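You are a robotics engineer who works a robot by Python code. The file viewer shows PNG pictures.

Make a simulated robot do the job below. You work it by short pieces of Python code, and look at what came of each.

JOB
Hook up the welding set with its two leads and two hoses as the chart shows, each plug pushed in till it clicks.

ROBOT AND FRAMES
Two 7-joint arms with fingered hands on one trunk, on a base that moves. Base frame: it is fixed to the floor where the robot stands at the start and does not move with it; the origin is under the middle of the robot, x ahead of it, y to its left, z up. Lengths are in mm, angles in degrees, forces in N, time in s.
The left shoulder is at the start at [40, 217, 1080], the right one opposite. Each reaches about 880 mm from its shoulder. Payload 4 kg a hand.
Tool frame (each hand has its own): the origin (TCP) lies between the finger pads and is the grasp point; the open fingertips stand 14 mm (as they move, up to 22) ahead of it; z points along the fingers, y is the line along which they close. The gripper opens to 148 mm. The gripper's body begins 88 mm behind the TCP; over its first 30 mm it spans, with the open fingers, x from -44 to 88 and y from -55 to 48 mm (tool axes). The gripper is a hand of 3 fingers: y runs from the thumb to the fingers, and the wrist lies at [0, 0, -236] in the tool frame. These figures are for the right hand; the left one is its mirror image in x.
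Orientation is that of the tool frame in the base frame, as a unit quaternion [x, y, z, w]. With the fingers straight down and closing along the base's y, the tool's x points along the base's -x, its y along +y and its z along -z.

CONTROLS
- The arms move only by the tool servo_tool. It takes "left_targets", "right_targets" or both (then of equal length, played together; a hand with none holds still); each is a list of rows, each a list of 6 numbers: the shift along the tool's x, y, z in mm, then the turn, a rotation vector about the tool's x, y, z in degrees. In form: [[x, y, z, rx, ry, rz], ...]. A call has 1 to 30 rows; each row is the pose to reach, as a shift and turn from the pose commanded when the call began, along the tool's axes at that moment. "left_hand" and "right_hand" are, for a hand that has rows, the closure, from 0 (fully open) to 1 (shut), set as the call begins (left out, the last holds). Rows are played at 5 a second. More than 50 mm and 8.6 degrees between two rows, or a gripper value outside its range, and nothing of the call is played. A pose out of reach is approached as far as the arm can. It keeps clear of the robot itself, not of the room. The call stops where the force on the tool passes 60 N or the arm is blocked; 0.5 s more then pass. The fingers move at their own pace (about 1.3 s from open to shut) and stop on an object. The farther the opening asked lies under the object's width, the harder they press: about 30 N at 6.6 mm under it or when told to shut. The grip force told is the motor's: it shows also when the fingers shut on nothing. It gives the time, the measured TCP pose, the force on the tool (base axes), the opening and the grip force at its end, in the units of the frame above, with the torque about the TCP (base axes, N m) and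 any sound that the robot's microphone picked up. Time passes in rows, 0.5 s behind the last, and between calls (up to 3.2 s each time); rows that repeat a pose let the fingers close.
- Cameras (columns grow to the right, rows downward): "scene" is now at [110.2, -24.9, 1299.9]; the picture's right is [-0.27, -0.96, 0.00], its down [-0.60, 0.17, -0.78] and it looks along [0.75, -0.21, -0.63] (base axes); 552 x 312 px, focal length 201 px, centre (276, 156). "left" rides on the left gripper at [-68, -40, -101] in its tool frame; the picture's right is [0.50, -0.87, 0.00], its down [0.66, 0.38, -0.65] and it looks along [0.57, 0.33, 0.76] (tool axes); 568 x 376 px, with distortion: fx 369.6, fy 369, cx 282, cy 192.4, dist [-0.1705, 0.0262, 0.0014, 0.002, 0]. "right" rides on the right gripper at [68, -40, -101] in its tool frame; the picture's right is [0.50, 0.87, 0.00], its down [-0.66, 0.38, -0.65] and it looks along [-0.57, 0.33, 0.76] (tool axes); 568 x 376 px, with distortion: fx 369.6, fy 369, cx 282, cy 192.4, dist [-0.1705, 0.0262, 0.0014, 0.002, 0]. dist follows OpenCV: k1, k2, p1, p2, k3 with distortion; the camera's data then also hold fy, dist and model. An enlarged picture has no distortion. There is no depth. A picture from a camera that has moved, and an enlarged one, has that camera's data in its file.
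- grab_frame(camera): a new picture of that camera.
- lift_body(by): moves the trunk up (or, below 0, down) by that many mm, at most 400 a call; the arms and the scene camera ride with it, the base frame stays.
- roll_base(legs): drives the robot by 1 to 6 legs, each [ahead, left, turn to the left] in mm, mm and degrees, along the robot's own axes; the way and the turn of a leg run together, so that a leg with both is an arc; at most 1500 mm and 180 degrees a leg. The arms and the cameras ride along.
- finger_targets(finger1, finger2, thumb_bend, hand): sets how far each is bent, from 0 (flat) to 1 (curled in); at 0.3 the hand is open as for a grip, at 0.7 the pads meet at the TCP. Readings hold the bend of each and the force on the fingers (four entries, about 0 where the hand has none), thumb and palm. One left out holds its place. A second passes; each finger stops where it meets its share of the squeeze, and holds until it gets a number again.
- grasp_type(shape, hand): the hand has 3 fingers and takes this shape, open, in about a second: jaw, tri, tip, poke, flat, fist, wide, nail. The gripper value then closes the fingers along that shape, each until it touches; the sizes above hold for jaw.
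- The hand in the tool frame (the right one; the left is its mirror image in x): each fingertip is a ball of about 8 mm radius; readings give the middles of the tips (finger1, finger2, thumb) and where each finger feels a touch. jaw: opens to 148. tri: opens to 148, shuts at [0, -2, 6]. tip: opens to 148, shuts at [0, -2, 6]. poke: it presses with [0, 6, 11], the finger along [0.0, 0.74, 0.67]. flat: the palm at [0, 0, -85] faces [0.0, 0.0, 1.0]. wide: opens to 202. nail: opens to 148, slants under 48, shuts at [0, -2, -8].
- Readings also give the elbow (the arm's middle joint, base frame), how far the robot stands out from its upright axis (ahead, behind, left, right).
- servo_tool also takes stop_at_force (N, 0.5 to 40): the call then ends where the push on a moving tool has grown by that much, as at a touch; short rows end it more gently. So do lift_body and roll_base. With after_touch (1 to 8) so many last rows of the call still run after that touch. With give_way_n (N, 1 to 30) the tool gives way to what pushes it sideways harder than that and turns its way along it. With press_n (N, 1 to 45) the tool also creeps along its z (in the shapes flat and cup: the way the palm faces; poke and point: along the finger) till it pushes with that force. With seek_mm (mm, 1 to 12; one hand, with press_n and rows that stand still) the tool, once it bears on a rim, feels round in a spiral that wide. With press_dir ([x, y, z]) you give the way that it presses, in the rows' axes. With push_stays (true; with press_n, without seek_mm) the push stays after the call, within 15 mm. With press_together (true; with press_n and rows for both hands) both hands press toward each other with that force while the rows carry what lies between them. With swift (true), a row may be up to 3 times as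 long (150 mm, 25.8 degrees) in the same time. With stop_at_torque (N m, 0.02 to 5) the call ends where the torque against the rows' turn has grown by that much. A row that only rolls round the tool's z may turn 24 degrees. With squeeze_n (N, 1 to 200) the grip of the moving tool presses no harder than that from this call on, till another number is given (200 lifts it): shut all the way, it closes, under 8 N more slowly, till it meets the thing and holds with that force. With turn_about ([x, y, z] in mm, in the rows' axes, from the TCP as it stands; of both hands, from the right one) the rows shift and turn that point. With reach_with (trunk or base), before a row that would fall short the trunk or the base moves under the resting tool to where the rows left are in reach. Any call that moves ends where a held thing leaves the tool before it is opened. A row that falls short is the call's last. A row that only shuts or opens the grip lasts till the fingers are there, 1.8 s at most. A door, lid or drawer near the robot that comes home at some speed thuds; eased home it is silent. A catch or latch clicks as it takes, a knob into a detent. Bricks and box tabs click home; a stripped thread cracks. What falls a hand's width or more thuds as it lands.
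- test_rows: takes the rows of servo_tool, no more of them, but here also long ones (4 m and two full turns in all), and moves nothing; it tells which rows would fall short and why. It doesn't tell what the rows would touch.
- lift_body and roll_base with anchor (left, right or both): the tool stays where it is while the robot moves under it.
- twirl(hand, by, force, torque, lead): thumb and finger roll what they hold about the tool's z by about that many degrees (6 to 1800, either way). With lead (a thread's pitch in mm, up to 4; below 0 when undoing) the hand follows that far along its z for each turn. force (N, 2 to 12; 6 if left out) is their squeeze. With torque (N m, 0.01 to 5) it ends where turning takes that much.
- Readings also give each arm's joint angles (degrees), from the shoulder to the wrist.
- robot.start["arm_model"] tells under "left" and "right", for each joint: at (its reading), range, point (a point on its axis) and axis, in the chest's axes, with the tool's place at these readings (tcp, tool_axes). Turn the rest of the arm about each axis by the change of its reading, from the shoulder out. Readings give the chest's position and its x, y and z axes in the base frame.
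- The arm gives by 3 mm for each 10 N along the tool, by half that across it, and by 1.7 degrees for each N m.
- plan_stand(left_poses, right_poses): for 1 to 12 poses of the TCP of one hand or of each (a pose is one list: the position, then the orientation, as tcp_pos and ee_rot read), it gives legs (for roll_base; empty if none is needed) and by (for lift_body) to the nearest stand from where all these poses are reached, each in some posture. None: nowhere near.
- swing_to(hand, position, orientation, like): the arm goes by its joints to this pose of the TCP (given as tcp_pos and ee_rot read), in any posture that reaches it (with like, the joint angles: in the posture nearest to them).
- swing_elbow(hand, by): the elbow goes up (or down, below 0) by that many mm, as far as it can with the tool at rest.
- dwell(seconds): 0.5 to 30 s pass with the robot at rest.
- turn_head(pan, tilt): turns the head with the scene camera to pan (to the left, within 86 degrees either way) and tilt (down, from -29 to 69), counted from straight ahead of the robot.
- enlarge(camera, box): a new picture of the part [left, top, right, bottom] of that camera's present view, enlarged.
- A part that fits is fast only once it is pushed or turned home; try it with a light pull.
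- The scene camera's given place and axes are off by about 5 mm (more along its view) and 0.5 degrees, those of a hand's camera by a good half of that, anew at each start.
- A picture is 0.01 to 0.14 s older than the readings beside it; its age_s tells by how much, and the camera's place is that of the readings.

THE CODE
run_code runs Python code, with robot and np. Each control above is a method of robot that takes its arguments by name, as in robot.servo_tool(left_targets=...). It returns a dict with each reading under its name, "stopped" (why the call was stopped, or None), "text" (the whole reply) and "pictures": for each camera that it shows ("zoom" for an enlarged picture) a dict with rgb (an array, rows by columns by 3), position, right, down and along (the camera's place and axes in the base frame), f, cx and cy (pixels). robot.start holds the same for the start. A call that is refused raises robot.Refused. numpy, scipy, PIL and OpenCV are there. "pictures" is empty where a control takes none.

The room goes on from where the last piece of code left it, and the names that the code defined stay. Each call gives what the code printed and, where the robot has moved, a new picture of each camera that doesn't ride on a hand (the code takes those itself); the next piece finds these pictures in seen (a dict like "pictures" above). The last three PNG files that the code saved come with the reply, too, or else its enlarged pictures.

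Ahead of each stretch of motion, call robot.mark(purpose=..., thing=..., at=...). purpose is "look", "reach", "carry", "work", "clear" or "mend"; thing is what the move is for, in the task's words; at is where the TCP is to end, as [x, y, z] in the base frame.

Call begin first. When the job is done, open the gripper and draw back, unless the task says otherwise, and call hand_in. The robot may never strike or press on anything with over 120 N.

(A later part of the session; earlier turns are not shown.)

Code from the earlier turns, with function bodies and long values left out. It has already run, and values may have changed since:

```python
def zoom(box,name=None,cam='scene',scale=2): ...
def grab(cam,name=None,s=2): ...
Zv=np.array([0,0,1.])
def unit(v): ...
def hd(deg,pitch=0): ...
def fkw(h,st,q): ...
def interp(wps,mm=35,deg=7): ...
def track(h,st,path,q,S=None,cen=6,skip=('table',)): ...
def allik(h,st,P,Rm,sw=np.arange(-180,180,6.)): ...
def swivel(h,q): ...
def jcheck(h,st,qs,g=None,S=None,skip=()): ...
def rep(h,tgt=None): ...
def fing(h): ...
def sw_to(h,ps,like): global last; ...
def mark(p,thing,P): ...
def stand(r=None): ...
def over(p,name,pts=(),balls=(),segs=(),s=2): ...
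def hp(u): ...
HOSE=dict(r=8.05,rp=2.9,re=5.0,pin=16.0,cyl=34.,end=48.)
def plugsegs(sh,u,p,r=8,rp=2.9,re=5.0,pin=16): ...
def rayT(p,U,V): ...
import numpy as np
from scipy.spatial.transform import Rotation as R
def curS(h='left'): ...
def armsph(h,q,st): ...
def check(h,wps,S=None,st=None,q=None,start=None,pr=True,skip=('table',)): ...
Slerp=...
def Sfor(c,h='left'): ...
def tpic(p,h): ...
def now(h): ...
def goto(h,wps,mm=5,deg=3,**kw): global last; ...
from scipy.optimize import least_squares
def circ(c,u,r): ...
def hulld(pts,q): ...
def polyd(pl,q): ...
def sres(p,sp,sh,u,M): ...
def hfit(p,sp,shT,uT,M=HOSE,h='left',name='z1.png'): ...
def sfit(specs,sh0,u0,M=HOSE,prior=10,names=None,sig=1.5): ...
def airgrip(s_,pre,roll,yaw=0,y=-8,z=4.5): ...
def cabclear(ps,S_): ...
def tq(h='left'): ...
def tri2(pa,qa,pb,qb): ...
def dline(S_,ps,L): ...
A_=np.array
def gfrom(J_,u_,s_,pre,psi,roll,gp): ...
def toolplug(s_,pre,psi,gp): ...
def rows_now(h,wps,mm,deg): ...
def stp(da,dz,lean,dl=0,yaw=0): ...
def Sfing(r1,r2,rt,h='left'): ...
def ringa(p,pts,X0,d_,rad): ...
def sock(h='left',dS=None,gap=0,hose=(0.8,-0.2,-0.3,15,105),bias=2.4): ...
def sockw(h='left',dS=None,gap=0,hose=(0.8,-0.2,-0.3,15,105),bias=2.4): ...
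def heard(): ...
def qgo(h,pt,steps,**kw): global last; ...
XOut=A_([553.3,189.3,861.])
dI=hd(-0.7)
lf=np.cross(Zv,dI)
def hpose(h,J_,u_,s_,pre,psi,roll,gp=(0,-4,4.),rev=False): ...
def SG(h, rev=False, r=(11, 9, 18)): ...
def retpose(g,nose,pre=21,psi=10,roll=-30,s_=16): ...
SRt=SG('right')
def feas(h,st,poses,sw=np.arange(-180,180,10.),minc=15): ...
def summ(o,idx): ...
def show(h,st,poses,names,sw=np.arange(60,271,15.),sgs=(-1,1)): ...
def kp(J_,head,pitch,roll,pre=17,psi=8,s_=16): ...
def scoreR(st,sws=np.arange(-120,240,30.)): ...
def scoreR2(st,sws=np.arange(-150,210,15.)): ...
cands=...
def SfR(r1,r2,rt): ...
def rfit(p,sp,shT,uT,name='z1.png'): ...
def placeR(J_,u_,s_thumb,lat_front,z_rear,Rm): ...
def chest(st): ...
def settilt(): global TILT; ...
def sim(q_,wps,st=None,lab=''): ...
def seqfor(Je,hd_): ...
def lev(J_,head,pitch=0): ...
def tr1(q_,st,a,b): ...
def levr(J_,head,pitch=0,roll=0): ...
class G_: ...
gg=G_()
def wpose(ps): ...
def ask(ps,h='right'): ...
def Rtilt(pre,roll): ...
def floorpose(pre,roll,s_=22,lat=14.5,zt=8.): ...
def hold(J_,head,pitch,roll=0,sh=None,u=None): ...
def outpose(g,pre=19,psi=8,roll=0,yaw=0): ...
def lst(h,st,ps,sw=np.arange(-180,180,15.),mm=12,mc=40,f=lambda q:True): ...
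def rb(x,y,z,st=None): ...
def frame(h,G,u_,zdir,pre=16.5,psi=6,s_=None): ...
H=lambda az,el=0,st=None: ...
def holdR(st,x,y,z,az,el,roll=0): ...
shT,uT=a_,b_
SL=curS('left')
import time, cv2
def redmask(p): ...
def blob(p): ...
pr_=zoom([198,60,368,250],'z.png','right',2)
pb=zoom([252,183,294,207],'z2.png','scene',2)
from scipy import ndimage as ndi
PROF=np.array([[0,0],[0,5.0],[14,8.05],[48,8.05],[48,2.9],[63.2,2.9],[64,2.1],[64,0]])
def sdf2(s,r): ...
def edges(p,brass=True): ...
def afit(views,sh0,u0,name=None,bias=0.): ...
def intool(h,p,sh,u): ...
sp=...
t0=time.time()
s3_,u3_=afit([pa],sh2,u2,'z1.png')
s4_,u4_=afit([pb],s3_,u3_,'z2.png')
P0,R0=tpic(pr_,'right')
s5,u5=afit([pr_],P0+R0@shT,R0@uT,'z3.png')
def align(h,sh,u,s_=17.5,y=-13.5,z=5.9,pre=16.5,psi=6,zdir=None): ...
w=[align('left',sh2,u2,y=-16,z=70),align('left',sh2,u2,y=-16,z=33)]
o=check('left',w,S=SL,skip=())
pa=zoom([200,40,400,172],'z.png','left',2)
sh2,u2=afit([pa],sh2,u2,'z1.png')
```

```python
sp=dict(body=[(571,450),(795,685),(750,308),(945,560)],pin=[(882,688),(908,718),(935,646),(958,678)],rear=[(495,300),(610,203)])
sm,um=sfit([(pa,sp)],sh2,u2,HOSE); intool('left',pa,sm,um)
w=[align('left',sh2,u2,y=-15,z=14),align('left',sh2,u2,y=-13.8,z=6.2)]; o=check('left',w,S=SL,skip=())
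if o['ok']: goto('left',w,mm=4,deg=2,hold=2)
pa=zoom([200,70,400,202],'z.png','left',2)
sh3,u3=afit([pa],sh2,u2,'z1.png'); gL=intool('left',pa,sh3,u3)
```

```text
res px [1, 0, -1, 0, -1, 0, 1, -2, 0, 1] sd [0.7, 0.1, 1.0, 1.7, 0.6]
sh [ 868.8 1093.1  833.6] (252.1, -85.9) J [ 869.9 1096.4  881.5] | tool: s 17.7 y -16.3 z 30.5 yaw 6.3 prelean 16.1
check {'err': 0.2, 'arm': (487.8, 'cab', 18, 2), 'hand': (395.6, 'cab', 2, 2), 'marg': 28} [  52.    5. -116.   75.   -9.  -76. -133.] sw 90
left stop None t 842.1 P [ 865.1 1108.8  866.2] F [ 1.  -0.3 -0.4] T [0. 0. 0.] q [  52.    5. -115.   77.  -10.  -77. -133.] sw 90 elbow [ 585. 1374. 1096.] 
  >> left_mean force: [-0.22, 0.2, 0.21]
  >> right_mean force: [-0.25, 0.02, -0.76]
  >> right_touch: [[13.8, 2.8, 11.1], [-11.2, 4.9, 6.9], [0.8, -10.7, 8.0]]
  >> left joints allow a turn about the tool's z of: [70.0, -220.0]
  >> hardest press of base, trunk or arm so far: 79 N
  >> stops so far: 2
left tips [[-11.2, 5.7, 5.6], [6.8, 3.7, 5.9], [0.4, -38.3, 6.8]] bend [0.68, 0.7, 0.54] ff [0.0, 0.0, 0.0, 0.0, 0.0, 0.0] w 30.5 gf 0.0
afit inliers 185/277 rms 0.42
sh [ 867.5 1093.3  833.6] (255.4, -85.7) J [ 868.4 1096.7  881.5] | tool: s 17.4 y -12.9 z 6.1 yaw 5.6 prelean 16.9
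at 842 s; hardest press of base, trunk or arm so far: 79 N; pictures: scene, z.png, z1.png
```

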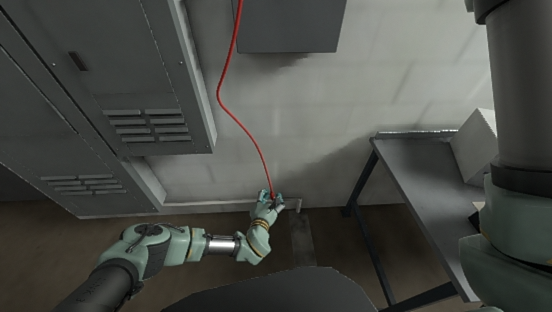

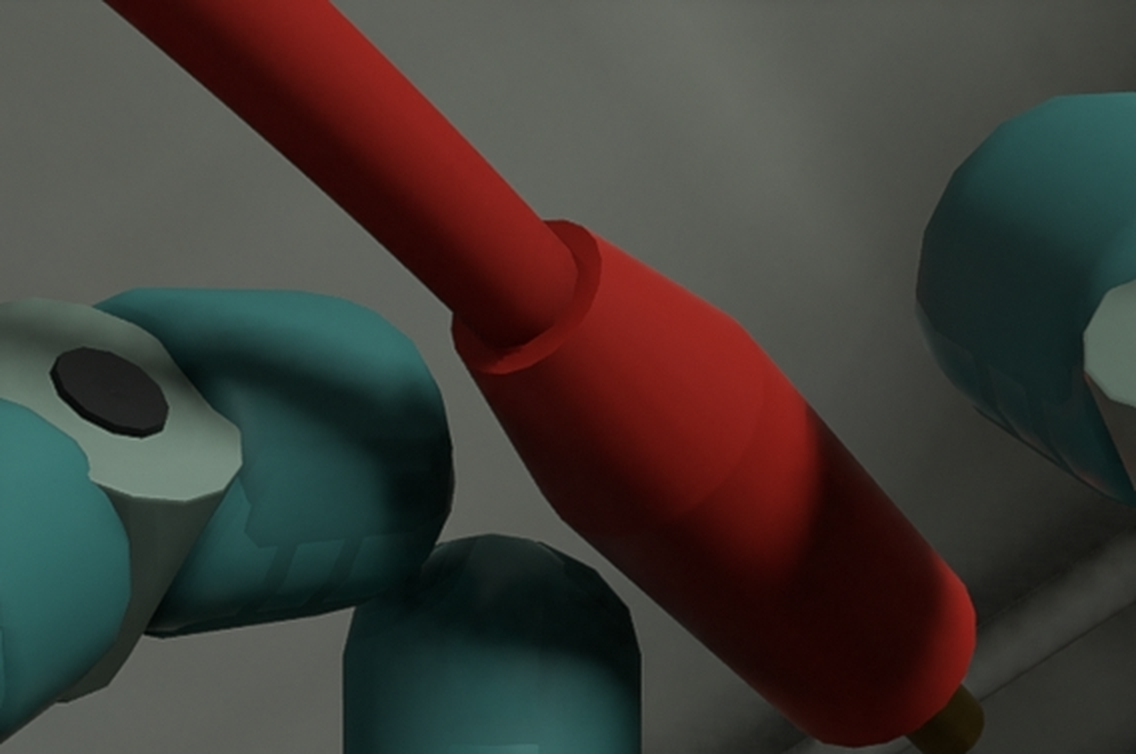

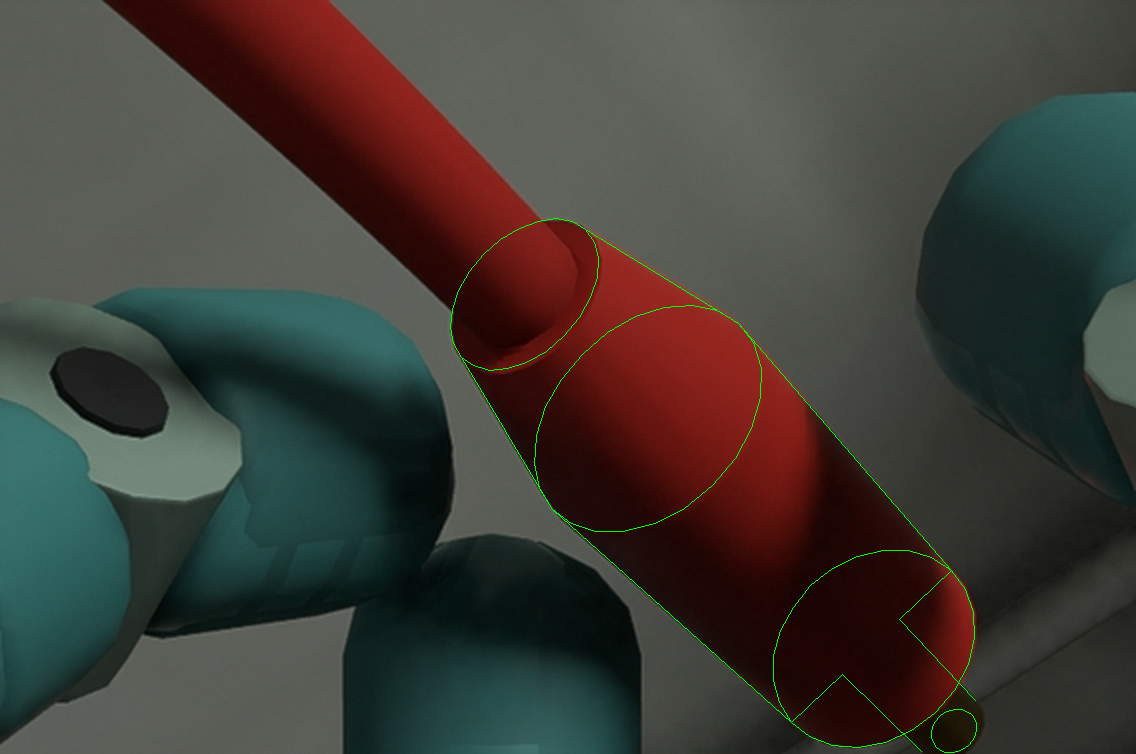

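```python
last=robot.finger_targets(hand='left',thumb_bend=0.8); rep('left'); fing('left')
pa=zoom([200,80,400,212],'z.png','left',2)
sh3,u3=afit([pa],sh3+6*now('left')[1][:,1],u3,'z1.png'); gL=intool('left',pa,sh3,u3)
```

```text
left stop None t 843.5 P [ 865.4 1108.8  866.3] F [-0.5  0.2  0.5] T [-0.  0.  0.] q [  52.    5. -115.   77.  -10.  -77. -133.] sw 90 elbow [ 585. 1371. 1097.] 
  >> left_mean force: [0.07, 0.14, 0.07]
  >> left_touch: [[-11.2, 2.4, 5.3], [5.1, 6.0, 7.5], [0.1, -9.3, 6.3]]
  >> right_mean force: [-0.08, 0.02, -0.96]
  >> right_touch: [[14.2, 2.4, 10.6], [-11.5, 4.6, 6.8], [-0.4, -10.9, 8.0]]
  >> hardest press of base, trunk or arm so far: 79 N
  >> stops so far: 2
left tips [[-13.3, 7.6, 8.8], [5.0, 11.6, 7.1], [-0.1, -14.0, 6.9]] bend [0.66, 0.68, 0.68] ff [10.8, 13.7, 0.0, 0.0, 24.2, 0.1] w 11.0 gf 24.3
afit inliers 55/257 rms 0.64
sh [ 873.4 1108.1  829.4] (189.1, -69.7) J [ 889.8 1110.8  874.5] | tool: s 14.9 y 4.7 z 19.8 yaw 8.3 prelean -1.8
at 844 s; hardest press of base, trunk or arm so far: 79 N; pictures: scene, z.png, z1.png
```

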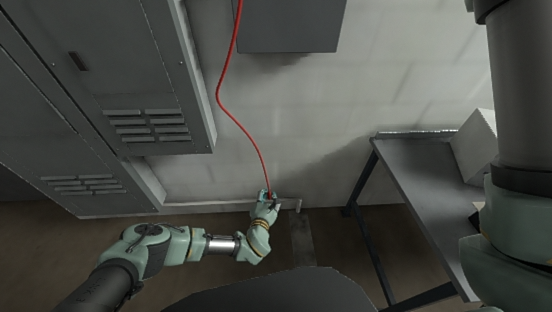

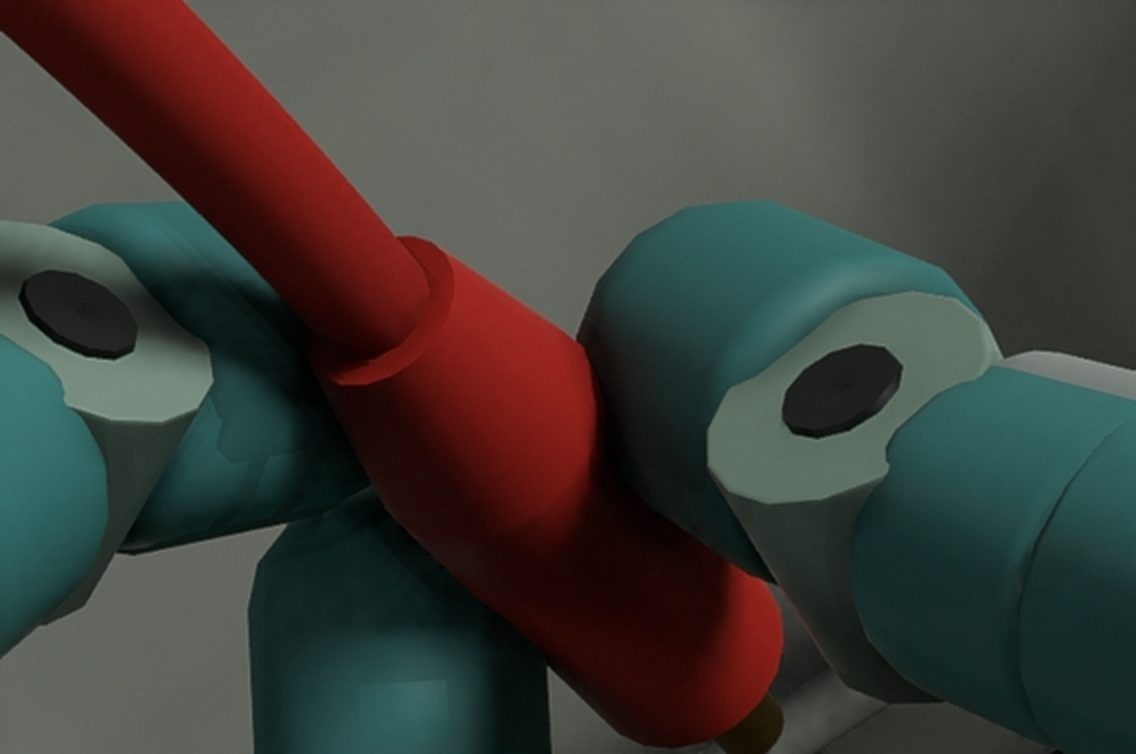

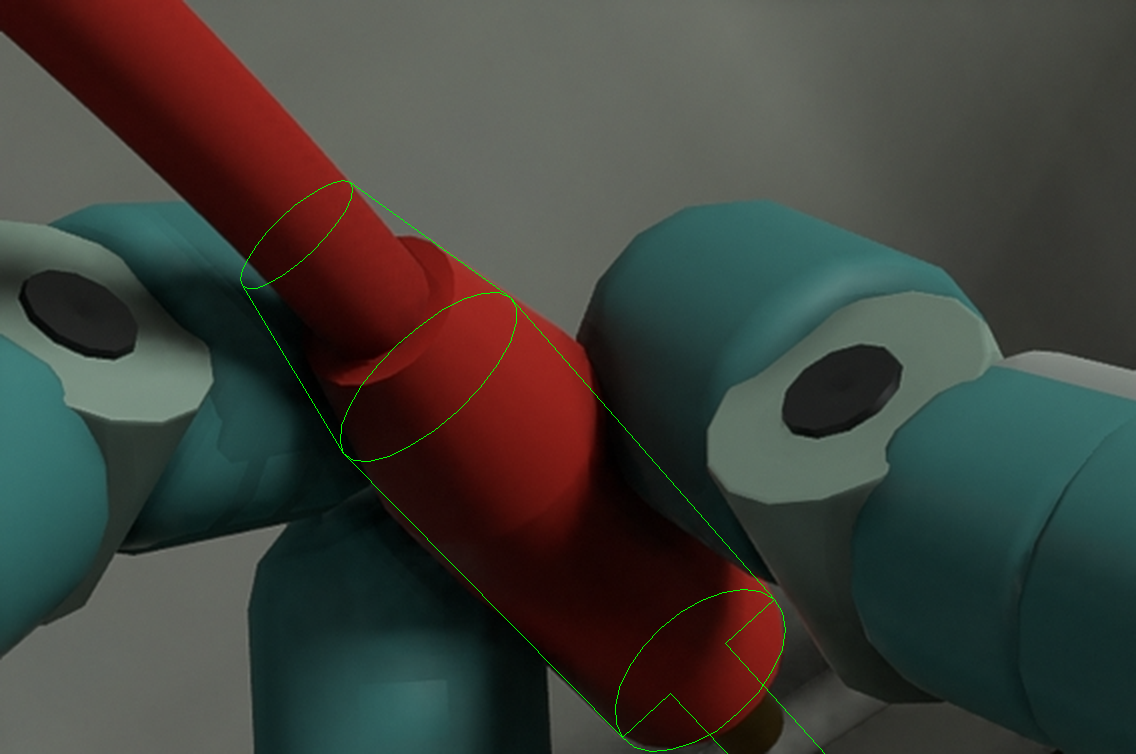

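```python
P0,R0=now('left')
sp=dict(body=[(392,512),(500,613),(618,730),(582,345),(772,590)],pin=[(720,742),(768,695),(782,715)],rear=[(312,357),(440,245)])
u_=R0@unit(A_([1,0,.3])); sm,um=sfit([(pa,sp)],P0+R0@A_([0,-1.5,6.])+30.5*u_,u_,HOSE); intool('left',pa,sm,um)
_afit=afit
def afit(views,sh0,u0,name=None,scales=(2.5,1,0.5)):
    D=[]
    for p in views:
        E=edges(p); rs=[rayT(p,2*x+.5,2*y+.5) for x,y in E]; D.append([rs[0][0],np.array([unit(r[1]) for r in rs]),p['f']])
    e1=unit(np.cross(u0,[.3,.5,.81])); e2=np.cross(u0,e1)
    def un(v): return sh0+v[:3],unit(u0+np.radians(v[3])*e1+np.radians(v[4])*e2)
    def res1(v,o_,dv,f):
        sh,u=un(v); J_=sh-48*u; t0=dv@(J_+32*u-o_); T=t0[:,None]+np.arange(-40,40.1,2.0)
        for w_ in (np.arange(-2,2.01,0.25),np.arange(-.25,.251,0.05),None):
            X_=o_+dv[:,None]*T[...,None]-J_; s=X_@u; d_=sdf2(s,np.linalg.norm(X_-s[...,None]*u,axis=-1))
            if w_ is not None: T=T[np.arange(len(T)),d_.argmin(1)][:,None]+w_
        return d_.min(1)*f/t0
    res=lambda v:np.concatenate([res1(v,*d_) for d_ in D])
    v=np.zeros(5)
    for sc in scales:
        for d_ in D: d_[1]=d_[1][abs(res1(v,*d_))<4*sc+1]
        v=least_squares(res,v,loss='cauchy',f_scale=sc,diff_step=None,xtol=1e-4,ftol=1e-5).x
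    sh,u=un(v); r_=res(v); print('afit inliers %d rms %.2f'%((abs(r_)<1.2).sum(),np.sqrt(np.mean(r_[abs(r_)<1.2]**2))))
    if name: over(views[0],name,segs=plugsegs(sh,u,views[0],8.05,2.9,5.0,16))
    return sh,u
sh3,u3=afit([pa],sm,um,'z1.png'); gL=intool('left',pa,sh3,u3)
```

```text
res px [1, -2, 0, -1, 2, -1, -2, 0, 0, 0] sd [0.7, 0.2, 0.9, 0.9, 0.1]
sh [ 873.1 1107.8  833.6] (40.6, -86.8) J [ 871.1 1106.1  881.5] | tool: s 17.5 y -1.2 z 7.2 yaw -1.5 prelean 19.1
afit inliers 120 rms 0.41
sh [ 872.3 1107.7  834.4] (35.7, -86.8) J [ 870.1 1106.1  882.3] | tool: s 18.0 y -1.3 z 6.4 yaw -1.4 prelean 19.4
at 844 s; hardest press of base, trunk or arm so far: 79 N; pictures: z1.png
```

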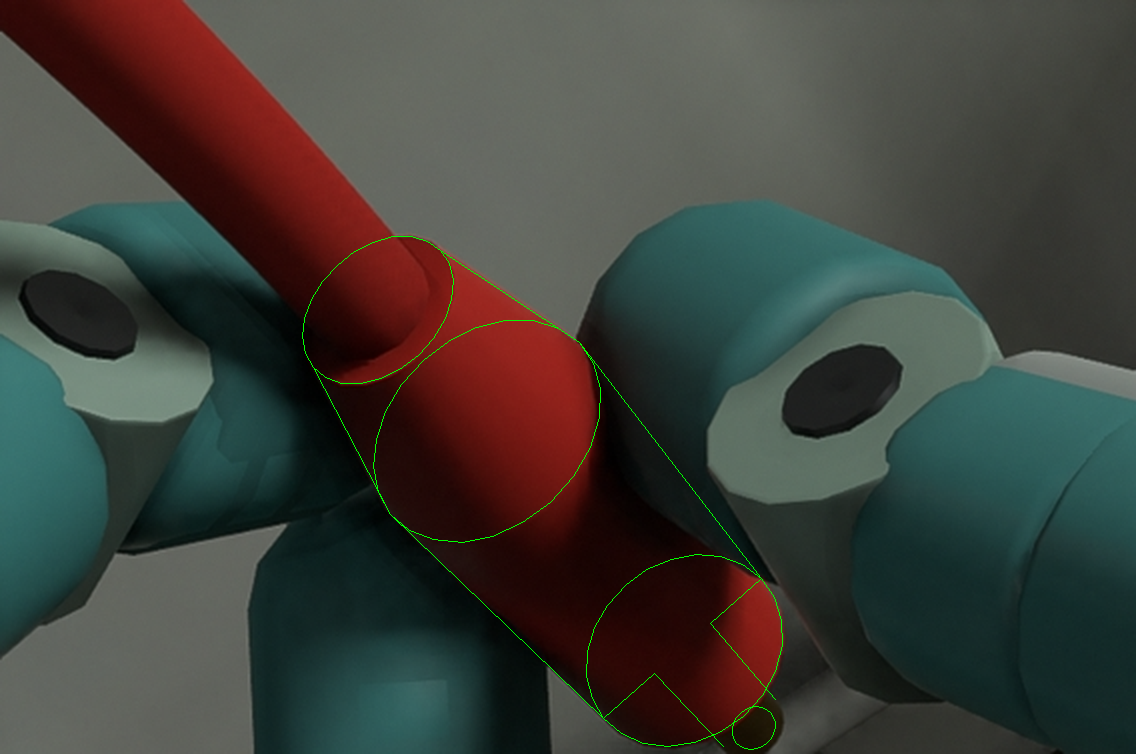

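```python
shL,uL=gL
SLg=curS('left')
def faceclear(S_,sh,u,dlean=0,dyaw=0):
    "room between the hand and the socket's face with the plug home"
    e=unit(np.cross(A_([0,0,1.]),u)); n=R.from_rotvec(-e*np.radians(dlean)).apply(u); n=R.from_rotvec(A_([0,0,1.])*np.radians(-dyaw)*np.sign(u[0])).apply(n)
    d_=-(S_[:,:3]-sh)@n-S_[:,3]; i=d_.argmin(); return round(d_[i],1),int(i),S_[i].round(0)
for dl in (0,3,6):
    print(dl,[faceclear(SLg,shL,uL,dl,dy)[:2] for dy in (0,6,12,18)])
print(SLg[[4,11,18,9,10,12]].round(0))
print(faceclear(SLg,shL,uL,-3,0),faceclear(SLg,shL,uL,3,0))
```

```text
0 [(np.float64(2.8), 11), (np.float64(4.8), 11), (np.float64(6.8), 11), (np.float64(8.7), 11)]
3 [(np.float64(5.6), 11), (np.float64(7.5), 11), (np.float64(9.4), 11), (np.float64(10.8), 9)]
6 [(np.float64(8.3), 11), (np.float64(9.7), 9), (np.float64(10.8), 9), (np.float64(11.7), 9)]
[[-35.  20. -38.  10.]
 [ 33.  19. -38.  10.]
 [  0. -46. -38.  10.]
 [ 20.  11.  -7.   9.]
 [ 26.  15. -23.  10.]
 [ 34.  19. -63.  11.]]
(np.float64(0.0), 11, array([ 33.,  19., -38.,  10.])) (np.float64(5.6), 11, array([ 33.,  19., -38.,  10.]))
at 844 s; hardest press of base, trunk or arm so far: 79 N; pictures: none, as the robot has not moved
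```

```python
def gripv(s_,pre,psi,y=-4,z=4.,h='left'):
    sx=1 if h=='left' else -1; p_,q_=np.radians(pre),np.radians(psi); u=A_([sx*np.cos(p_)*np.cos(q_),-np.cos(p_)*np.sin(q_),np.sin(p_)]); return A_([0,y,z])+(48-s_)*u,u
for nm,S_ in (('now',SLg),('0.86',Sfor(0.86)),('1.0',Sfor(1.0)),('0.76',Sfor(0.76))):
    print(nm,faceclear(S_,*gripv(25,21,0)),faceclear(S_,*gripv(17.5,17,18))[0],faceclear(S_,*gripv(18,19.4,-1.4,-1.3))[0])
print('right',faceclear(SRt,*gripv(16,21,10,h='right')))
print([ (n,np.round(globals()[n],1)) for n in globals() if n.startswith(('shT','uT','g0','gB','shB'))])
cands=[n for n,v in globals().items() if isinstance(v,dict) and 'rgb' in v]; print(len(cands),cands)
```

```text
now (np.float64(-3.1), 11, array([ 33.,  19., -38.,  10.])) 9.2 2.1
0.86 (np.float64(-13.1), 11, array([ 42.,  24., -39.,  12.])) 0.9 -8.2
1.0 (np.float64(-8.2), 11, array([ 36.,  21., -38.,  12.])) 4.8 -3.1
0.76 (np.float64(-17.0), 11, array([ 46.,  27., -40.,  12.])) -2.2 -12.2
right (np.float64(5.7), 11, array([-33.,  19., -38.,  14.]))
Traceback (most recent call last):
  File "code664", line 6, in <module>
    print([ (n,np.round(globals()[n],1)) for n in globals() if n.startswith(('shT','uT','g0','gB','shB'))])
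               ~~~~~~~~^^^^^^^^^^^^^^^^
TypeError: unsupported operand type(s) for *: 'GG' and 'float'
at 844 s; hardest press of base, trunk or arm so far: 79 N; pictures: none, as the robot has not moved
```

```python
from scipy.optimize import brentq
settilt(); S1=stand(); S2=S1
shT,uT=intool('right',pr_,s5,u5); gg.sh,gg.u=shT,uT
def torob(X_): 
    v=X_-A_([S1[0],S1[1],S1[3]]); return A_([v@hd(S1[2]),v@hd(S1[2]+90),v[2]])
def cat(pa_,pb_,Lh=835):
    "catenary end directions (leaving each end), in the y-z plane"
    dx,dz=pb_[0]-pa_[0],pb_[1]-pa_[1]; h_=abs(dx); k=np.sqrt(Lh**2-dz**2)/h_; z_=brentq(lambda z:np.sinh(z)/z-k,1e-4,20); a_=h_/2/z_; xm=a_*np.arctanh(dz/Lh)
    s0_,s1_=np.sinh((xm-h_/2)/a_),np.sinh((xm+h_/2)/a_); return np.degrees(np.arctan(s0_)),np.degrees(np.arctan(-s1_))
def held(h,J_,u_,zdir):
    sh,u=(shL,uL) if h=='left' else (shT,uT)
    zt=unit(A_([0,0,1.])-u*u[2]); zw=unit(zdir-u_*(u_@zdir)); Rm=np.c_[u_,np.cross(zw,u_),zw]@np.c_[u,np.cross(zt,u),zt].T
    return J_-Rm@(sh-48*u),Rm
PL,RL=now('left'); PR,RR=now('right'); print(torob(PL+RL@(shL-48*uL)),torob(PR+RR@(shT-48*uT)))
keys=[((565,70,-370),35,(585,-150,340),12),((560,220,-190),95,(580,-260,230),22),((560,290,20),135,(575,-310,60),38),((565,260,200),152,(570,-290,-120),70),((575,170,320),166,(565,-150,-300),122),((585,70,376),180,(565,40,-410),168)]
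WL=[];WR=[]
for i,(a,pl,b,pr) in enumerate(keys):
    c0,c1=cat((a[1],a[2]),(b[1],b[2])); print(int(np.hypot(a[1]-b[1],a[2]-b[2])),'left natural',round(90-c0),pl,'right natural',round(90+c1),pr)
    t=(i+1)/6
    uL_=-Zv*np.cos(np.radians(pl))+H(90)*np.sin(np.radians(pl)); uR_=Zv*np.cos(np.radians(pr))+H(-90)*np.sin(np.radians(pr))
    WL.append(held('left',rb(*a),uL_,H(-20*(1-t)))); WR.append(held('right',rb(*b),unit(uR_+0.1*(1-t)*H(0)),H(20*t)))
for h,W in (('left',WL),('right',WR)):
    q_=np.array(last[h+'_joint angles']); ps=now(h)
    for w in W:
        o=track(h,S1,interp([ps,w],12,4),q_,S=curS(h),skip=(),cen=0); q_=o['q'][-1]; ps=w; print(h,q_.round(0).astype(int).tolist(),'m',o['marg'],'e',o['err'],o['arm'][:2],'sw',round(swivel(h,q_)))
```

```text
sh [ 894.5 1130.6 1755.3] (12.8, 82.6) J [ 888.5 1129.2 1707.7] | tool: s 21.4 y -2.2 z 14.2 yaw 0.3 prelean -16.4
[ 556.9  -89.1 -449.3] [578.4 -69.1 376.2]
743 left natural 136 35 right natural 4 12
637 left natural 142 95 right natural 13 22
601 left natural 152 135 right natural 25 38
636 left natural 163 152 right natural 38 70
697 left natural 174 166 right natural 41 122
786 left natural 180 180 right natural 8 168
left [63, 23, -112, 106, 21, -105, -162] m 10 e 0.3 (476.0, 'cab') sw 96
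left [87, 32, -130, 125, 55, -159, -169] m 3 e 6.0 (473.6, 'cab') sw 118
left [130, 23, -144, 136, 91, -159, -169] m 3 e 98.0 (473.7, 'cab') sw 139
left [149, 10, -144, 137, 104, -159, -169] m 3 e 152.6 (493.5, 'cab') sw 154
left [156, -1, -144, 130, 105, -159, -169] m 3 e 208.9 (522.4, 'cab') sw 167
left [159, -12, -144, 125, 106, -159, -169] m 3 e 261.4 (526.8, 'cab') sw 177
right [123, 21, -45, 76, 98, -126, 2] m 28 e 0.0 (456.9, 'cab2') sw 52
right [100, 43, -32, 102, 100, -115, 1] m 38 e 0.3 (310.6, 'board') sw 37
right [52, 56, -6, 122, 84, -84, -5] m 22 e 0.0 (191.1, 'board') sw 39
right [12, 32, 13, 126, 66, -58, -10] m 16 e 0.0 (190.9, 'board') sw 29
right [-2, 2, 5, 108, 72, -31, -17] m 18 e 0.3 (257.1, 'table') sw 3
right [6, -20, 6, 59, 145, -47, -66] m 3 e 0.0 (369.4, 'table') sw -37
at 844 s; hardest press of base, trunk or arm so far: 79 N; pictures: none, as the robot has not moved
```

```python
from scipy.optimize import minimize
class Rod:
    def __init__(s,N=28,Lh=865.,EI=12000.,GJ=9000.,w=0.0006): s.N,s.l,s.EI,s.GJ,s.w,s.Lh=N,Lh/N,EI,GJ,w,Lh; s.T=None; s.th=None; s.off=0.; s.obs=None
    def hol(s,T,m0,m1):
        m=m0.copy()
        for a,b in zip(T[:-1],T[1:]): m=m-(m@b)/(1+a@b)*(a+b)
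        return np.arctan2(np.cross(m,m1)@T[-1],m@m1)
    def solve(s,Ja,ua,ma,Jb,ub,mb):
        "ends: junction, nose direction, a side vector of the plug"
        t0,t1=-ua,ub; N,l=s.N,s.l
        if s.T is None: s.T=np.array([unit(unit(Jb-Ja)+0.3*np.cos(np.pi*i/(N-1))*hd(60)) for i in range(N)])
        def f(x):
            V=x.reshape(N,3); n=np.linalg.norm(V,axis=1,keepdims=True); T=V/n; F=np.vstack([t0,T,t1]); k=np.full(N+1,s.EI/l); k[[0,-1]]*=2
            c=(F[:-1]*F[1:]).sum(1); E=(k*(2*(1-c)/(1+c))).sum(); dc=-4*k/(1+c)**2
            G=dc[:-1,None]*F[:-2]+dc[1:,None]*F[2:]
            wt=s.w*l*l*(N-np.arange(N)-.5); E+=wt@T[:,2]; G[:,2]+=wt
            e=Ja+l*T.sum(0)-Jb; E+=0.25*e@e; G+=0.5*l*e
            if s.obs is not None:
                Xs=Ja+l*np.cumsum(T,0); Eo,Go=s.obs(Xs); E+=Eo; G+=l*np.cumsum(Go[::-1],0)[::-1]
            if s.th is not None:
                th=s.hol(F,ma,mb)-s.off; th=s.th+(th-s.th+np.pi)%(2*np.pi)-np.pi; E+=s.GJ/s.Lh/2*th**2
                kb=2*np.cross(F[:-1],F[1:])/(1+c)[:,None]; G+=s.GJ/s.Lh*th*(kb[:-1]+kb[1:])/2
            G=(G-T*(G*T).sum(1,keepdims=True))/n; return E,G.ravel()
        r=minimize(f,s.T.ravel(),jac=True,method='L-BFGS-B',options=dict(maxiter=400)); V=r.x.reshape(N,3); s.T=V/np.linalg.norm(V,axis=1,keepdims=True)
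        F=np.vstack([t0,s.T,t1]); th=s.hol(F,ma,mb)
        if s.th is None: s.off=th; s.th=0.
        else: s.th=s.th+(th-s.off-s.th+np.pi)%(2*np.pi)-np.pi
        s.X=np.vstack([Ja,Ja+l*np.cumsum(s.T,0)]); s.Ma=2*s.EI/l*np.cross(t0,s.T[0]); s.Mb=2*s.EI/l*np.cross(-t1,-s.T[-1]); s.F=0.5*(Ja+l*s.T.sum(0)-Jb); s.f=f
        return s
def endof(h,ps,g=None):
    sh,u=g or ((shL,uL) if h=='left' else (shT,uT)); return ps[0]+ps[1]@(sh-48*u),ps[1]@u,ps[1]@unit(A_([0,0,1.])-u*u[2])
def kpose(h,xyz,az,rho,tilt=0):
    r_=np.radians(rho); u_=(-Zv*np.cos(r_)+H(az-90)*np.sin(r_)) if h=='left' else (Zv*np.cos(r_)+H(az+90)*np.sin(r_))
    return held(h,rb(*xyz),unit(u_+np.tan(np.radians(tilt))*H(az)),H(az))
rod=Rod(); rod.solve(*endof('left',now('left')),*endof('right',now('right')))
x=rod.T.ravel()+0.02*np.random.randn(84); E,G=rod.f(x); dx=1e-6*np.random.randn(84); rod.th=1.0; rod.off-=1.0; E,G=rod.f(x); print((rod.f(x+dx)[0]-E),G@dx); rod.th=0.; rod.off+=1.0
def both(keys,pr=True):
    psL,psR=now('left'),now('right'); ql=np.array(last['left_joint angles']); qr=np.array(last['right_joint angles']); rod=Rod(); rod.solve(*endof('left',psL),*endof('right',psR)); SL_,SR_=curS('left'),curS('right')
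    for wl,wr in keys:
        ol=track('left',S1,interp([psL,wl],12,4),ql,S=SL_,skip=(),cen=0); orr=track('right',S1,interp([psR,wr],12,4),qr,S=SR_,skip=(),cen=0); ql,qr=ol['q'][-1],orr['q'][-1]
        for t in (.25,.5,.75,1):
            mid=lambda a,b:(a[0]+(b[0]-a[0])*t,Slerp([0,1],R.from_matrix([a[1],b[1]]))(t).as_matrix())
            rod.solve(*endof('left',mid(psL,wl)),*endof('right',mid(psR,wr)))
        psL,psR=wl,wr; a1,_=armsph('left',ql,S1); a2,_=armsph('right',qr,S1)
        c1=np.vstack([a1,np.c_[wl[0]+SL_[:,:3]@wl[1].T,SL_[:,3]]]); c2=np.vstack([a2,np.c_[wr[0]+SR_[:,:3]@wr[1].T,SR_[:,3]]])
        daa=(np.linalg.norm(c1[3:,None,:3]-c2[None,3:,:3],axis=2)-c1[3:,None,3]-c2[None,3:,3]).min()
        dh=[(np.linalg.norm(c[:,None,:3]-rod.X[None,2:-2],axis=2)-c[:,None,3]).min() for c in (c1,c2)]
        print('L',ql.round(0).astype(int).tolist(),'m%d e%.0f'%(ol['marg'],ol['err']),'R',qr.round(0).astype(int).tolist(),'m%d e%.0f c%d'%(orr['marg'],orr['err'],orr['arm'][0]),'| arms %d hose'%daa,np.round(dh),'tw %.0f'%np.degrees(rod.th),'ML',(wl[1].T@rod.Ma).round(0),'MR',(wr[1].T@rod.Mb).round(0),'F %.1f'%np.linalg.norm(rod.F))
    return rod,ql,qr
K=[(((540,60,-330),-45,30),((620,-150,330),5,0)),(((530,170,-150),-60,70),((650,-220,170),15,5)),(((530,210,60),-60,105),((640,-230,-40),30,20)),(((540,170,250),-45,135),((600,-150,-230),45,55)),(((560,110,360),-20,160),((560,-20,-350),45,100))]
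KK=[(kpose('left',*a),kpose('right',*b)) for a,b in K]
rod,ql,qr=both(KK)
```

```text
0.0007714922850254879 0.0007714510717622448
L [66, 44, -110, 102, -67, -21, -93] m28 e0 R [119, 20, -46, 77, 88, -120, -14] m28 e0 c441 | arms 464 hose [40. 65.] tw 81 ML [ 16.  31. -49.] MR [ -5. -52.  17.] F 0.3
L [107, 52, -144, 95, -126, -60, 41] m3 e0 R [93, 38, -38, 101, 84, -103, -31] m43 e0 c319 | arms 470 hose [41. 66.] tw 203 ML [ 16.  58. -49.] MR [ -3. -53.  11.] F 0.3
L [132, 58, -144, 95, -124, -69, 100] m3 e0 R [55, 49, -29, 118, 68, -70, -65] m26 e0 c215 | arms 395 hose [39. 63.] tw 289 ML [ 28.  63. -84.] MR [-19. -35.  63.] F 0.3
L [153, 53, -140, 104, -106, -33, 113] m3 e0 R [25, 43, -37, 119, 26, -36, -104] m21 e0 c214 | arms 509 hose [38. 62.] tw 362 ML [ 32.  53. -94.] MR [ -40. -122.  137.] F 0.7
L [165, 31, -138, 107, 11, -35, 41] m5 e0 R [3, 10, -30, 97, -42, -3, -137] m25 e0 c241 | arms 459 hose [42. 68.] tw 567 ML [  6.  40. -20.] MR [  14. -114.  -47.] F 0.5
at 844 s; hardest press of base, trunk or arm so far: 79 N; pictures: none, as the robot has not moved
```

```python
TILT=np.eye(3)
for st in [(100,500,-50,1290),(130,500,-70,1290),(150,500,-90,1290),(50,500,-70,1290),(0,500,-50,1200),(130,500,-70,1180),(130,500,-70,1335),(170,520,-100,1335)]:
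    print(st); lst('left',st,outpose(5,20,8),sw=np.arange(100,200,8.),mm=9,mc=35,f=lambda q:q[4]<0)
settilt()
```

```text
(100, 500, -50, 1290)
     116 [85, 13, -124, 93, -137, 83, -162] m 9 c 78 board
     124 [90, 10, -131, 93, -130, 75, -157] m 15 c 96 board
     132 [93, 7, -138, 93, -124, 68, -152] m 9 c 116 board
(130, 500, -70, 1290)
     124 [90, 31, -134, 112, -141, 81, -139] m 12 c 51 board
(150, 500, -90, 1290)
(50, 500, -70, 1290)
     116 [85, 44, -124, 106, -145, 85, -159] m 13 c 65 board
     124 [90, 41, -133, 106, -140, 77, -152] m 13 c 83 board
(0, 500, -50, 1200)
(130, 500, -70, 1180)
(130, 500, -70, 1335)
     116 [79, 33, -126, 106, -149, 86, -145] m 15 c 39 board
     124 [84, 29, -134, 106, -144, 79, -138] m 13 c 63 board
(170, 520, -100, 1335)
at 844 s; hardest press of base, trunk or arm so far: 79 N; pictures: none, as the robot has not moved
```

```python
TILT=np.eye(3); SO=(110,500,-62,1331)
def outp(g,dz=0,yaw=0,lean=0,roll=0,dl=0):
    u_=hd(-0.7+yaw,-lean); return hold(XOut+(16-g)*dI-64*u_+Zv*dz+lf*dl,-0.7+yaw,-lean,roll,shL,uL)
tgO=outp(70,70)
sols=[(s,q_,m) for s,q_,m in allik('left',SO,*tgO,sw=np.arange(104,141,6.)) if m>8]
for s,q_,m in sols:
    o=track('left',SO,interp([tgO,outp(20,5),outp(0)],12,4),q_,S=SLg,skip=(),cen=0); print(s,q_.round(0).astype(int).tolist(),int(m),'->',o['q'][-1].round(0).astype(int).tolist(),o['marg'],o['arm'][:2])
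settilt(); ql=np.array(last['left_joint angles'])
def simswing(h,qs,other,rod,st,pr=True):
    S_=curS(h)
    for i,q_ in enumerate(qs):
        ps=fkw(h,st,q_); eL,eR=(endof('left',ps),endof('right',other)) if h=='left' else (endof('left',other),endof('right',ps)); rod.solve(*eL,*eR)
        a1,_=armsph(h,q_,st); c=np.vstack([a1,np.c_[ps[0]+S_[:,:3]@ps[1].T,S_[:,3]]]); dh=(np.linalg.norm(c[:,None,:3]-rod.X[None,2:-2],axis=2)-c[:,None,3]).min()
        RL_,RR_=(ps[1],other[1]) if h=='left' else (other[1],ps[1])
        if pr and i%2==0: print('  ',torob(endof(h,ps)[0]).round(0),'nose',hp(endof(h,ps)[1]),'chord %d'%np.linalg.norm(eL[0]-eR[0]),'hose gap %d'%dh,'tw %.0f'%np.degrees(rod.th),'ML',(RL_.T@rod.Ma).round(0),'MR',(RR_.T@rod.Mb).round(0),'F %.1f'%np.linalg.norm(rod.F))
RW=kpose('right',(540,-170,250),0,0,7)
for pick in (lambda q:q[4]<0,lambda q:q[4]>0):
    q_=[x[1] for x in sols if pick(x[1]) and x[0]==122][0]; print(q_.round(0))
    rod=Rod(); rod.solve(*endof('left',now('left')),*endof('right',now('right'))); rod.solve(*endof('left',now('left')),*endof('right',RW))
    simswing('left',np.linspace(ql,q_,17),RW,rod,S1)
```

```text
104.0 [82, 24, -114, 112, 96, -104, 99] 32 -> [72, 31, -112, 100, 83, -94, 82] 33 (32.0, 'board')
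104.0 [82, 24, -114, 112, -149, 104, -146] 15 -> [74, 30, -115, 100, -151, 91, -151] 12 (37.4, 'board')
110.0 [86, 22, -119, 112, 95, -97, 99] 27 -> [77, 29, -119, 100, 83, -88, 83] 28 (44.1, 'board')
110.0 [86, 22, -119, 112, -144, 97, -140] 20 -> [79, 28, -122, 100, -146, 86, -146] 17 (50.4, 'board')
116.0 [90, 20, -125, 112, 95, -90, 98] 21 -> [81, 27, -125, 100, 84, -83, 84] 22 (58.0, 'board')
116.0 [90, 20, -125, 112, -139, 90, -135] 21 -> [82, 26, -128, 100, -142, 80, -141] 19 (64.8, 'board')
122.0 [93, 17, -130, 112, 94, -84, 98] 16 -> [84, 24, -131, 100, 84, -77, 85] 16 (72.4, 'board')
122.0 [93, 17, -130, 112, -135, 84, -131] 16 -> [86, 23, -134, 100, -138, 74, -137] 13 (79.3, 'board')
128.0 [97, 14, -135, 112, 93, -77, 97] 11 -> [88, 21, -137, 100, 84, -71, 85] 10 (87.6, 'board')
128.0 [97, 14, -135, 112, -130, 77, -126] 11 -> [89, 20, -140, 100, -134, 68, -132] 7 (95.0, 'board')
[  93.   17. -130.  112. -135.   84. -131.]
   [ 556.  -88. -447.] nose (31.6, -86.5) chord 702 hose gap 38 tw -13 ML [-18. -60.  54.] MR [  8.  57. -29.] F 0.4
   [ 529. -151. -414.] nose (295.9, -85.0) chord 663 hose gap 31 tw -2 ML [ -0. -92.   7.] MR [-8. 68. 27.] F 0.4
   [ 477. -191. -393.] nose (255.0, -85.7) chord 646 hose gap 27 tw 30 ML [ 14. -94. -33.] MR [-21.  34.  71.] F 0.4
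   [ 414. -196. -392.] nose (138.0, -85.5) chord 654 hose gap 44 tw 11 ML [  5.  94. -21.] MR [ 12. -69. -40.] F 0.4
   [ 361. -165. -408.] nose (96.7, -74.3) chord 681 hose gap 43 tw 24 ML [  2.  78. -12.] MR [ 15. -39. -50.] F 0.3
   [ 334. -103. -430.] nose (82.4, -58.6) chord 713 hose gap 42 tw 44 ML [  5.  54. -18.] MR [ 14. -16. -46.] F 0.2
   [ 340.  -22. -445.] nose (74.2, -40.1) chord 737 hose gap 39 tw 59 ML [  8.  25. -25.] MR [ 10.   0. -34.] F 0.2
   [ 374.   64. -438.] nose (70.0, -20.3) chord 745 hose gap 36 tw 65 ML [ 11.  -5. -31.] MR [  6.   8. -21.] F 0.3
   [ 422.  142. -404.] nose (69.9, -0.5) chord 734 hose gap 34 tw 61 ML [ 13. -24. -35.] MR [  3.   7. -10.] F 0.4
[  93.   17. -130.  112.   94.  -84.   98.]
   [ 556.  -88. -447.] nose (31.6, -86.5) chord 702 hose gap 38 tw -13 ML [-18. -60.  54.] MR [  8.  57. -29.] F 0.4
   [ 571.  -54. -450.] nose (257.0, -63.5) chord 710 hose gap 35 tw -31 ML [ 20.   0. -56.] MR [-16. -11.  55.] F 0.3
   [ 574.  -20. -456.] nose (266.7, -37.0) chord 722 hose gap 39 tw -38 ML [ 2.  2. -5.] MR [-14. -20.  47.] F 0.1
   [ 565.   14. -462.] nose (282.9, -14.8) chord 735 hose gap 39 tw -65 ML [-16. -37.  48.] MR [-15. -15.  50.] F 0.3
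   [ 545.   45. -463.] nose (305.5, 0.7) chord 744 hose gap 2 tw -108 ML [-21. -99.  67.] MR [-16.  -4.  56.] F 0.7
   [ 518.   72. -458.] nose (334.0, 7.6) chord 748 hose gap -26 tw -161 ML [  -8. -136.   33.] MR [-16.  11.  53.] F 0.8
   [ 487.   96. -446.] nose (5.3, 6.8) chord 747 hose gap 4 tw -213 ML [   5. -113.   -6.] MR [-12.  23.  41.] F 0.7
   [ 455.  119. -428.] nose (37.3, 2.4) chord 741 hose gap 31 tw -254 ML [  7. -64. -16.] MR [-7. 30. 24.] F 0.4
   [ 422.  142. -404.] nose (69.9, -0.5) chord 734 hose gap 35 tw -285 ML [  5. -25. -12.] MR [-2. 31.  5.] F 0.3
at 844 s; hardest press of base, trunk or arm so far: 79 N; pictures: none, as the robot has not moved
```

```python
settilt(); RW=kpose('right',(548,-150,275),-2,0,6)
o=check('right',[RW],S=SRt,skip=())
mark('carry','red hose plug to TORCH BOX OUT',outp(0)[0])
if o['ok']: goto('right',[RW],mm=12,deg=3)
TILT=np.eye(3); qO=[x[1] for x in allik('left',SO,*tgO,sw=np.array([116.])) if x[1][4]<0 and x[2]>10][0]; settilt()
ca,ch,pl=jcheck('left',S1,np.linspace(np.array(last['left_joint angles']),qO,9),S=SLg); print(qO.round(0),ca,ch)
ps_=grab('scene','s.png',2); pr_=zoom([198,60,368,250],'z.png','right',2); fing('left')
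```

```text
check {'err': 0.0, 'arm': (454.2, 'board', 16, 8), 'hand': (310.6, 'cab2', 7, 0), 'marg': 24} [ 124.   26.  -57.   94.  112. -140.   19.] sw 72
right stop None t 848.1 P [ 862.2 1044.1 1633. ] F [ 0.3  0.2 -0.5] T [-0.  0.  0.] q [ 126.   26.  -58.   94.  113. -138.   19.] sw 74 elbow [ 655.  802. 1544.] 
  >> left_touch: [[-9.0, 3.0, 3.8], [7.3, 4.5, 6.5], [1.3, -10.4, 5.9]]
  >> right_touch: [[14.0, 2.9, 10.2], [-11.0, 5.0, 7.1], [0.2, -10.6, 8.0]]
  >> right joints allow a turn about the tool's z of: [160.0, -200.0]
  >> hardest press of base, trunk or arm so far: 79 N
  >> stops so far: 2
right tips [[14.3, 8.1, 6.5], [-11.1, 10.1, 6.5], [0.3, -14.9, 8.8]] bend [0.64, 0.66, 0.68] ff [7.9, 11.1, 0.1, 0.0, 19.3, 0.1] w 12.9 gf 19.0
[  90.   20. -125.  112. -139.   90. -135.] (422.6, 'cab', 19, 7) (394.6, 'cab', 0, 0)
left tips [[-11.6, 8.3, 4.8], [6.6, 9.8, 6.2], [0.4, -14.5, 8.0]] bend [0.68, 0.69, 0.68] ff [11.7, 12.8, 0.0, 0.1, 23.4, 0.0] w 10.2 gf 23.4
at 848 s; hardest press of base, trunk or arm so far: 79 N; pictures: scene, s.png, z.png
```

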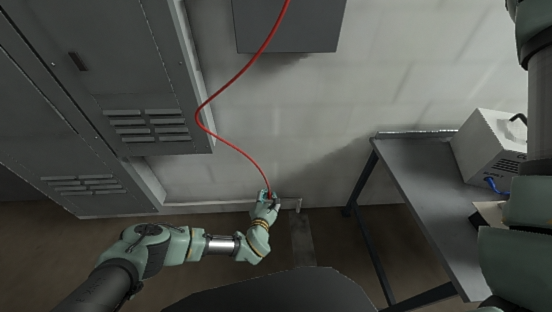

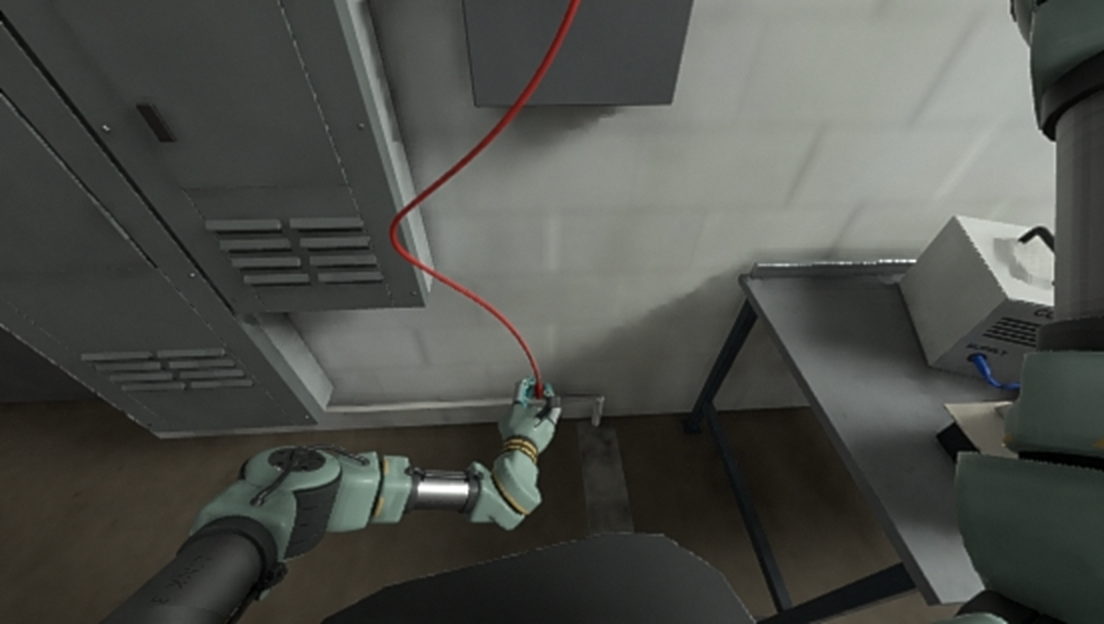

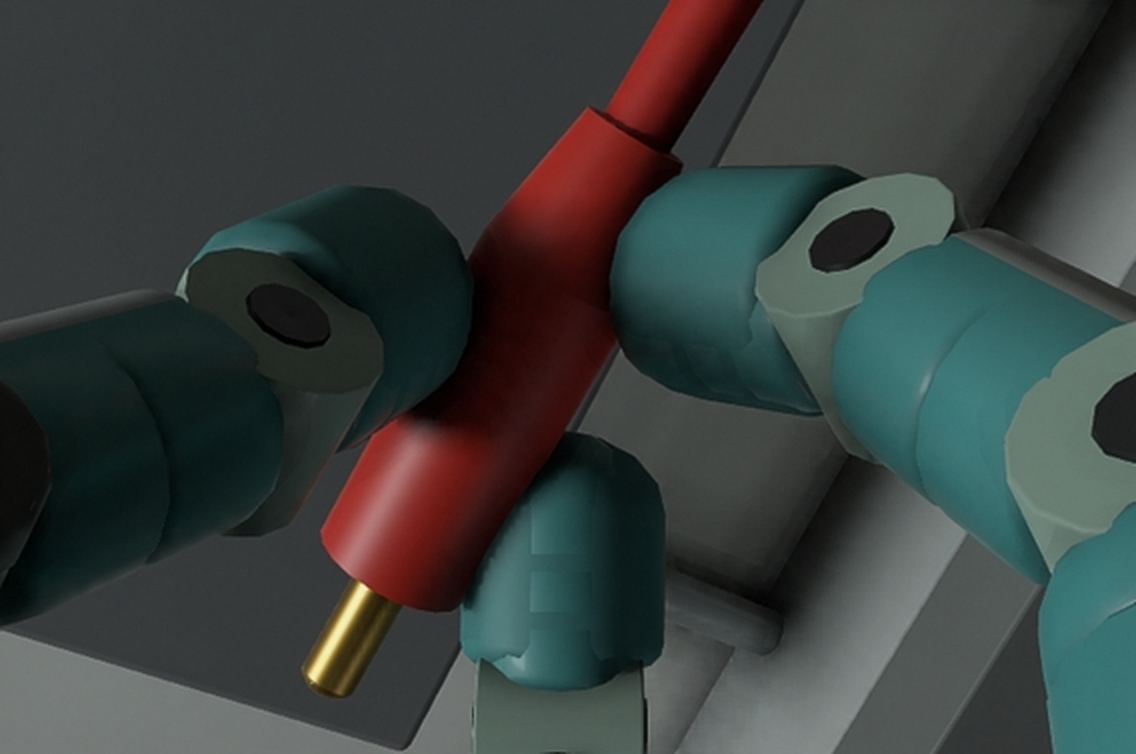

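```python
ql=np.array(last['left_joint angles'])
try:
    sw_to('left',fkw('left',S1,qO),qO)
except robot.Refused as e:
    print('refused',e)
fing('left'); fing('right')
ps_=grab('scene','s.png',2); pa=zoom([200,80,400,212],'z.png','left',2); pr_=zoom([198,60,368,250],'z2.png','right',2)
```

```text
refused it found no way there; nothing moved
left tips [[-11.6, 8.3, 4.8], [6.6, 9.8, 6.2], [0.4, -14.5, 8.0]] bend [0.68, 0.69, 0.68] ff [11.7, 12.8, 0.0, 0.1, 23.4, 0.0] w 10.2 gf 23.4
right tips [[14.3, 8.1, 6.5], [-11.1, 10.1, 6.5], [0.3, -14.9, 8.8]] bend [0.64, 0.66, 0.68] ff [7.9, 11.1, 0.1, 0.0, 19.3, 0.1] w 12.9 gf 19.0
at 848 s; hardest press of base, trunk or arm so far: 79 N; pictures: scene, s.png, z.png, z2.png
```

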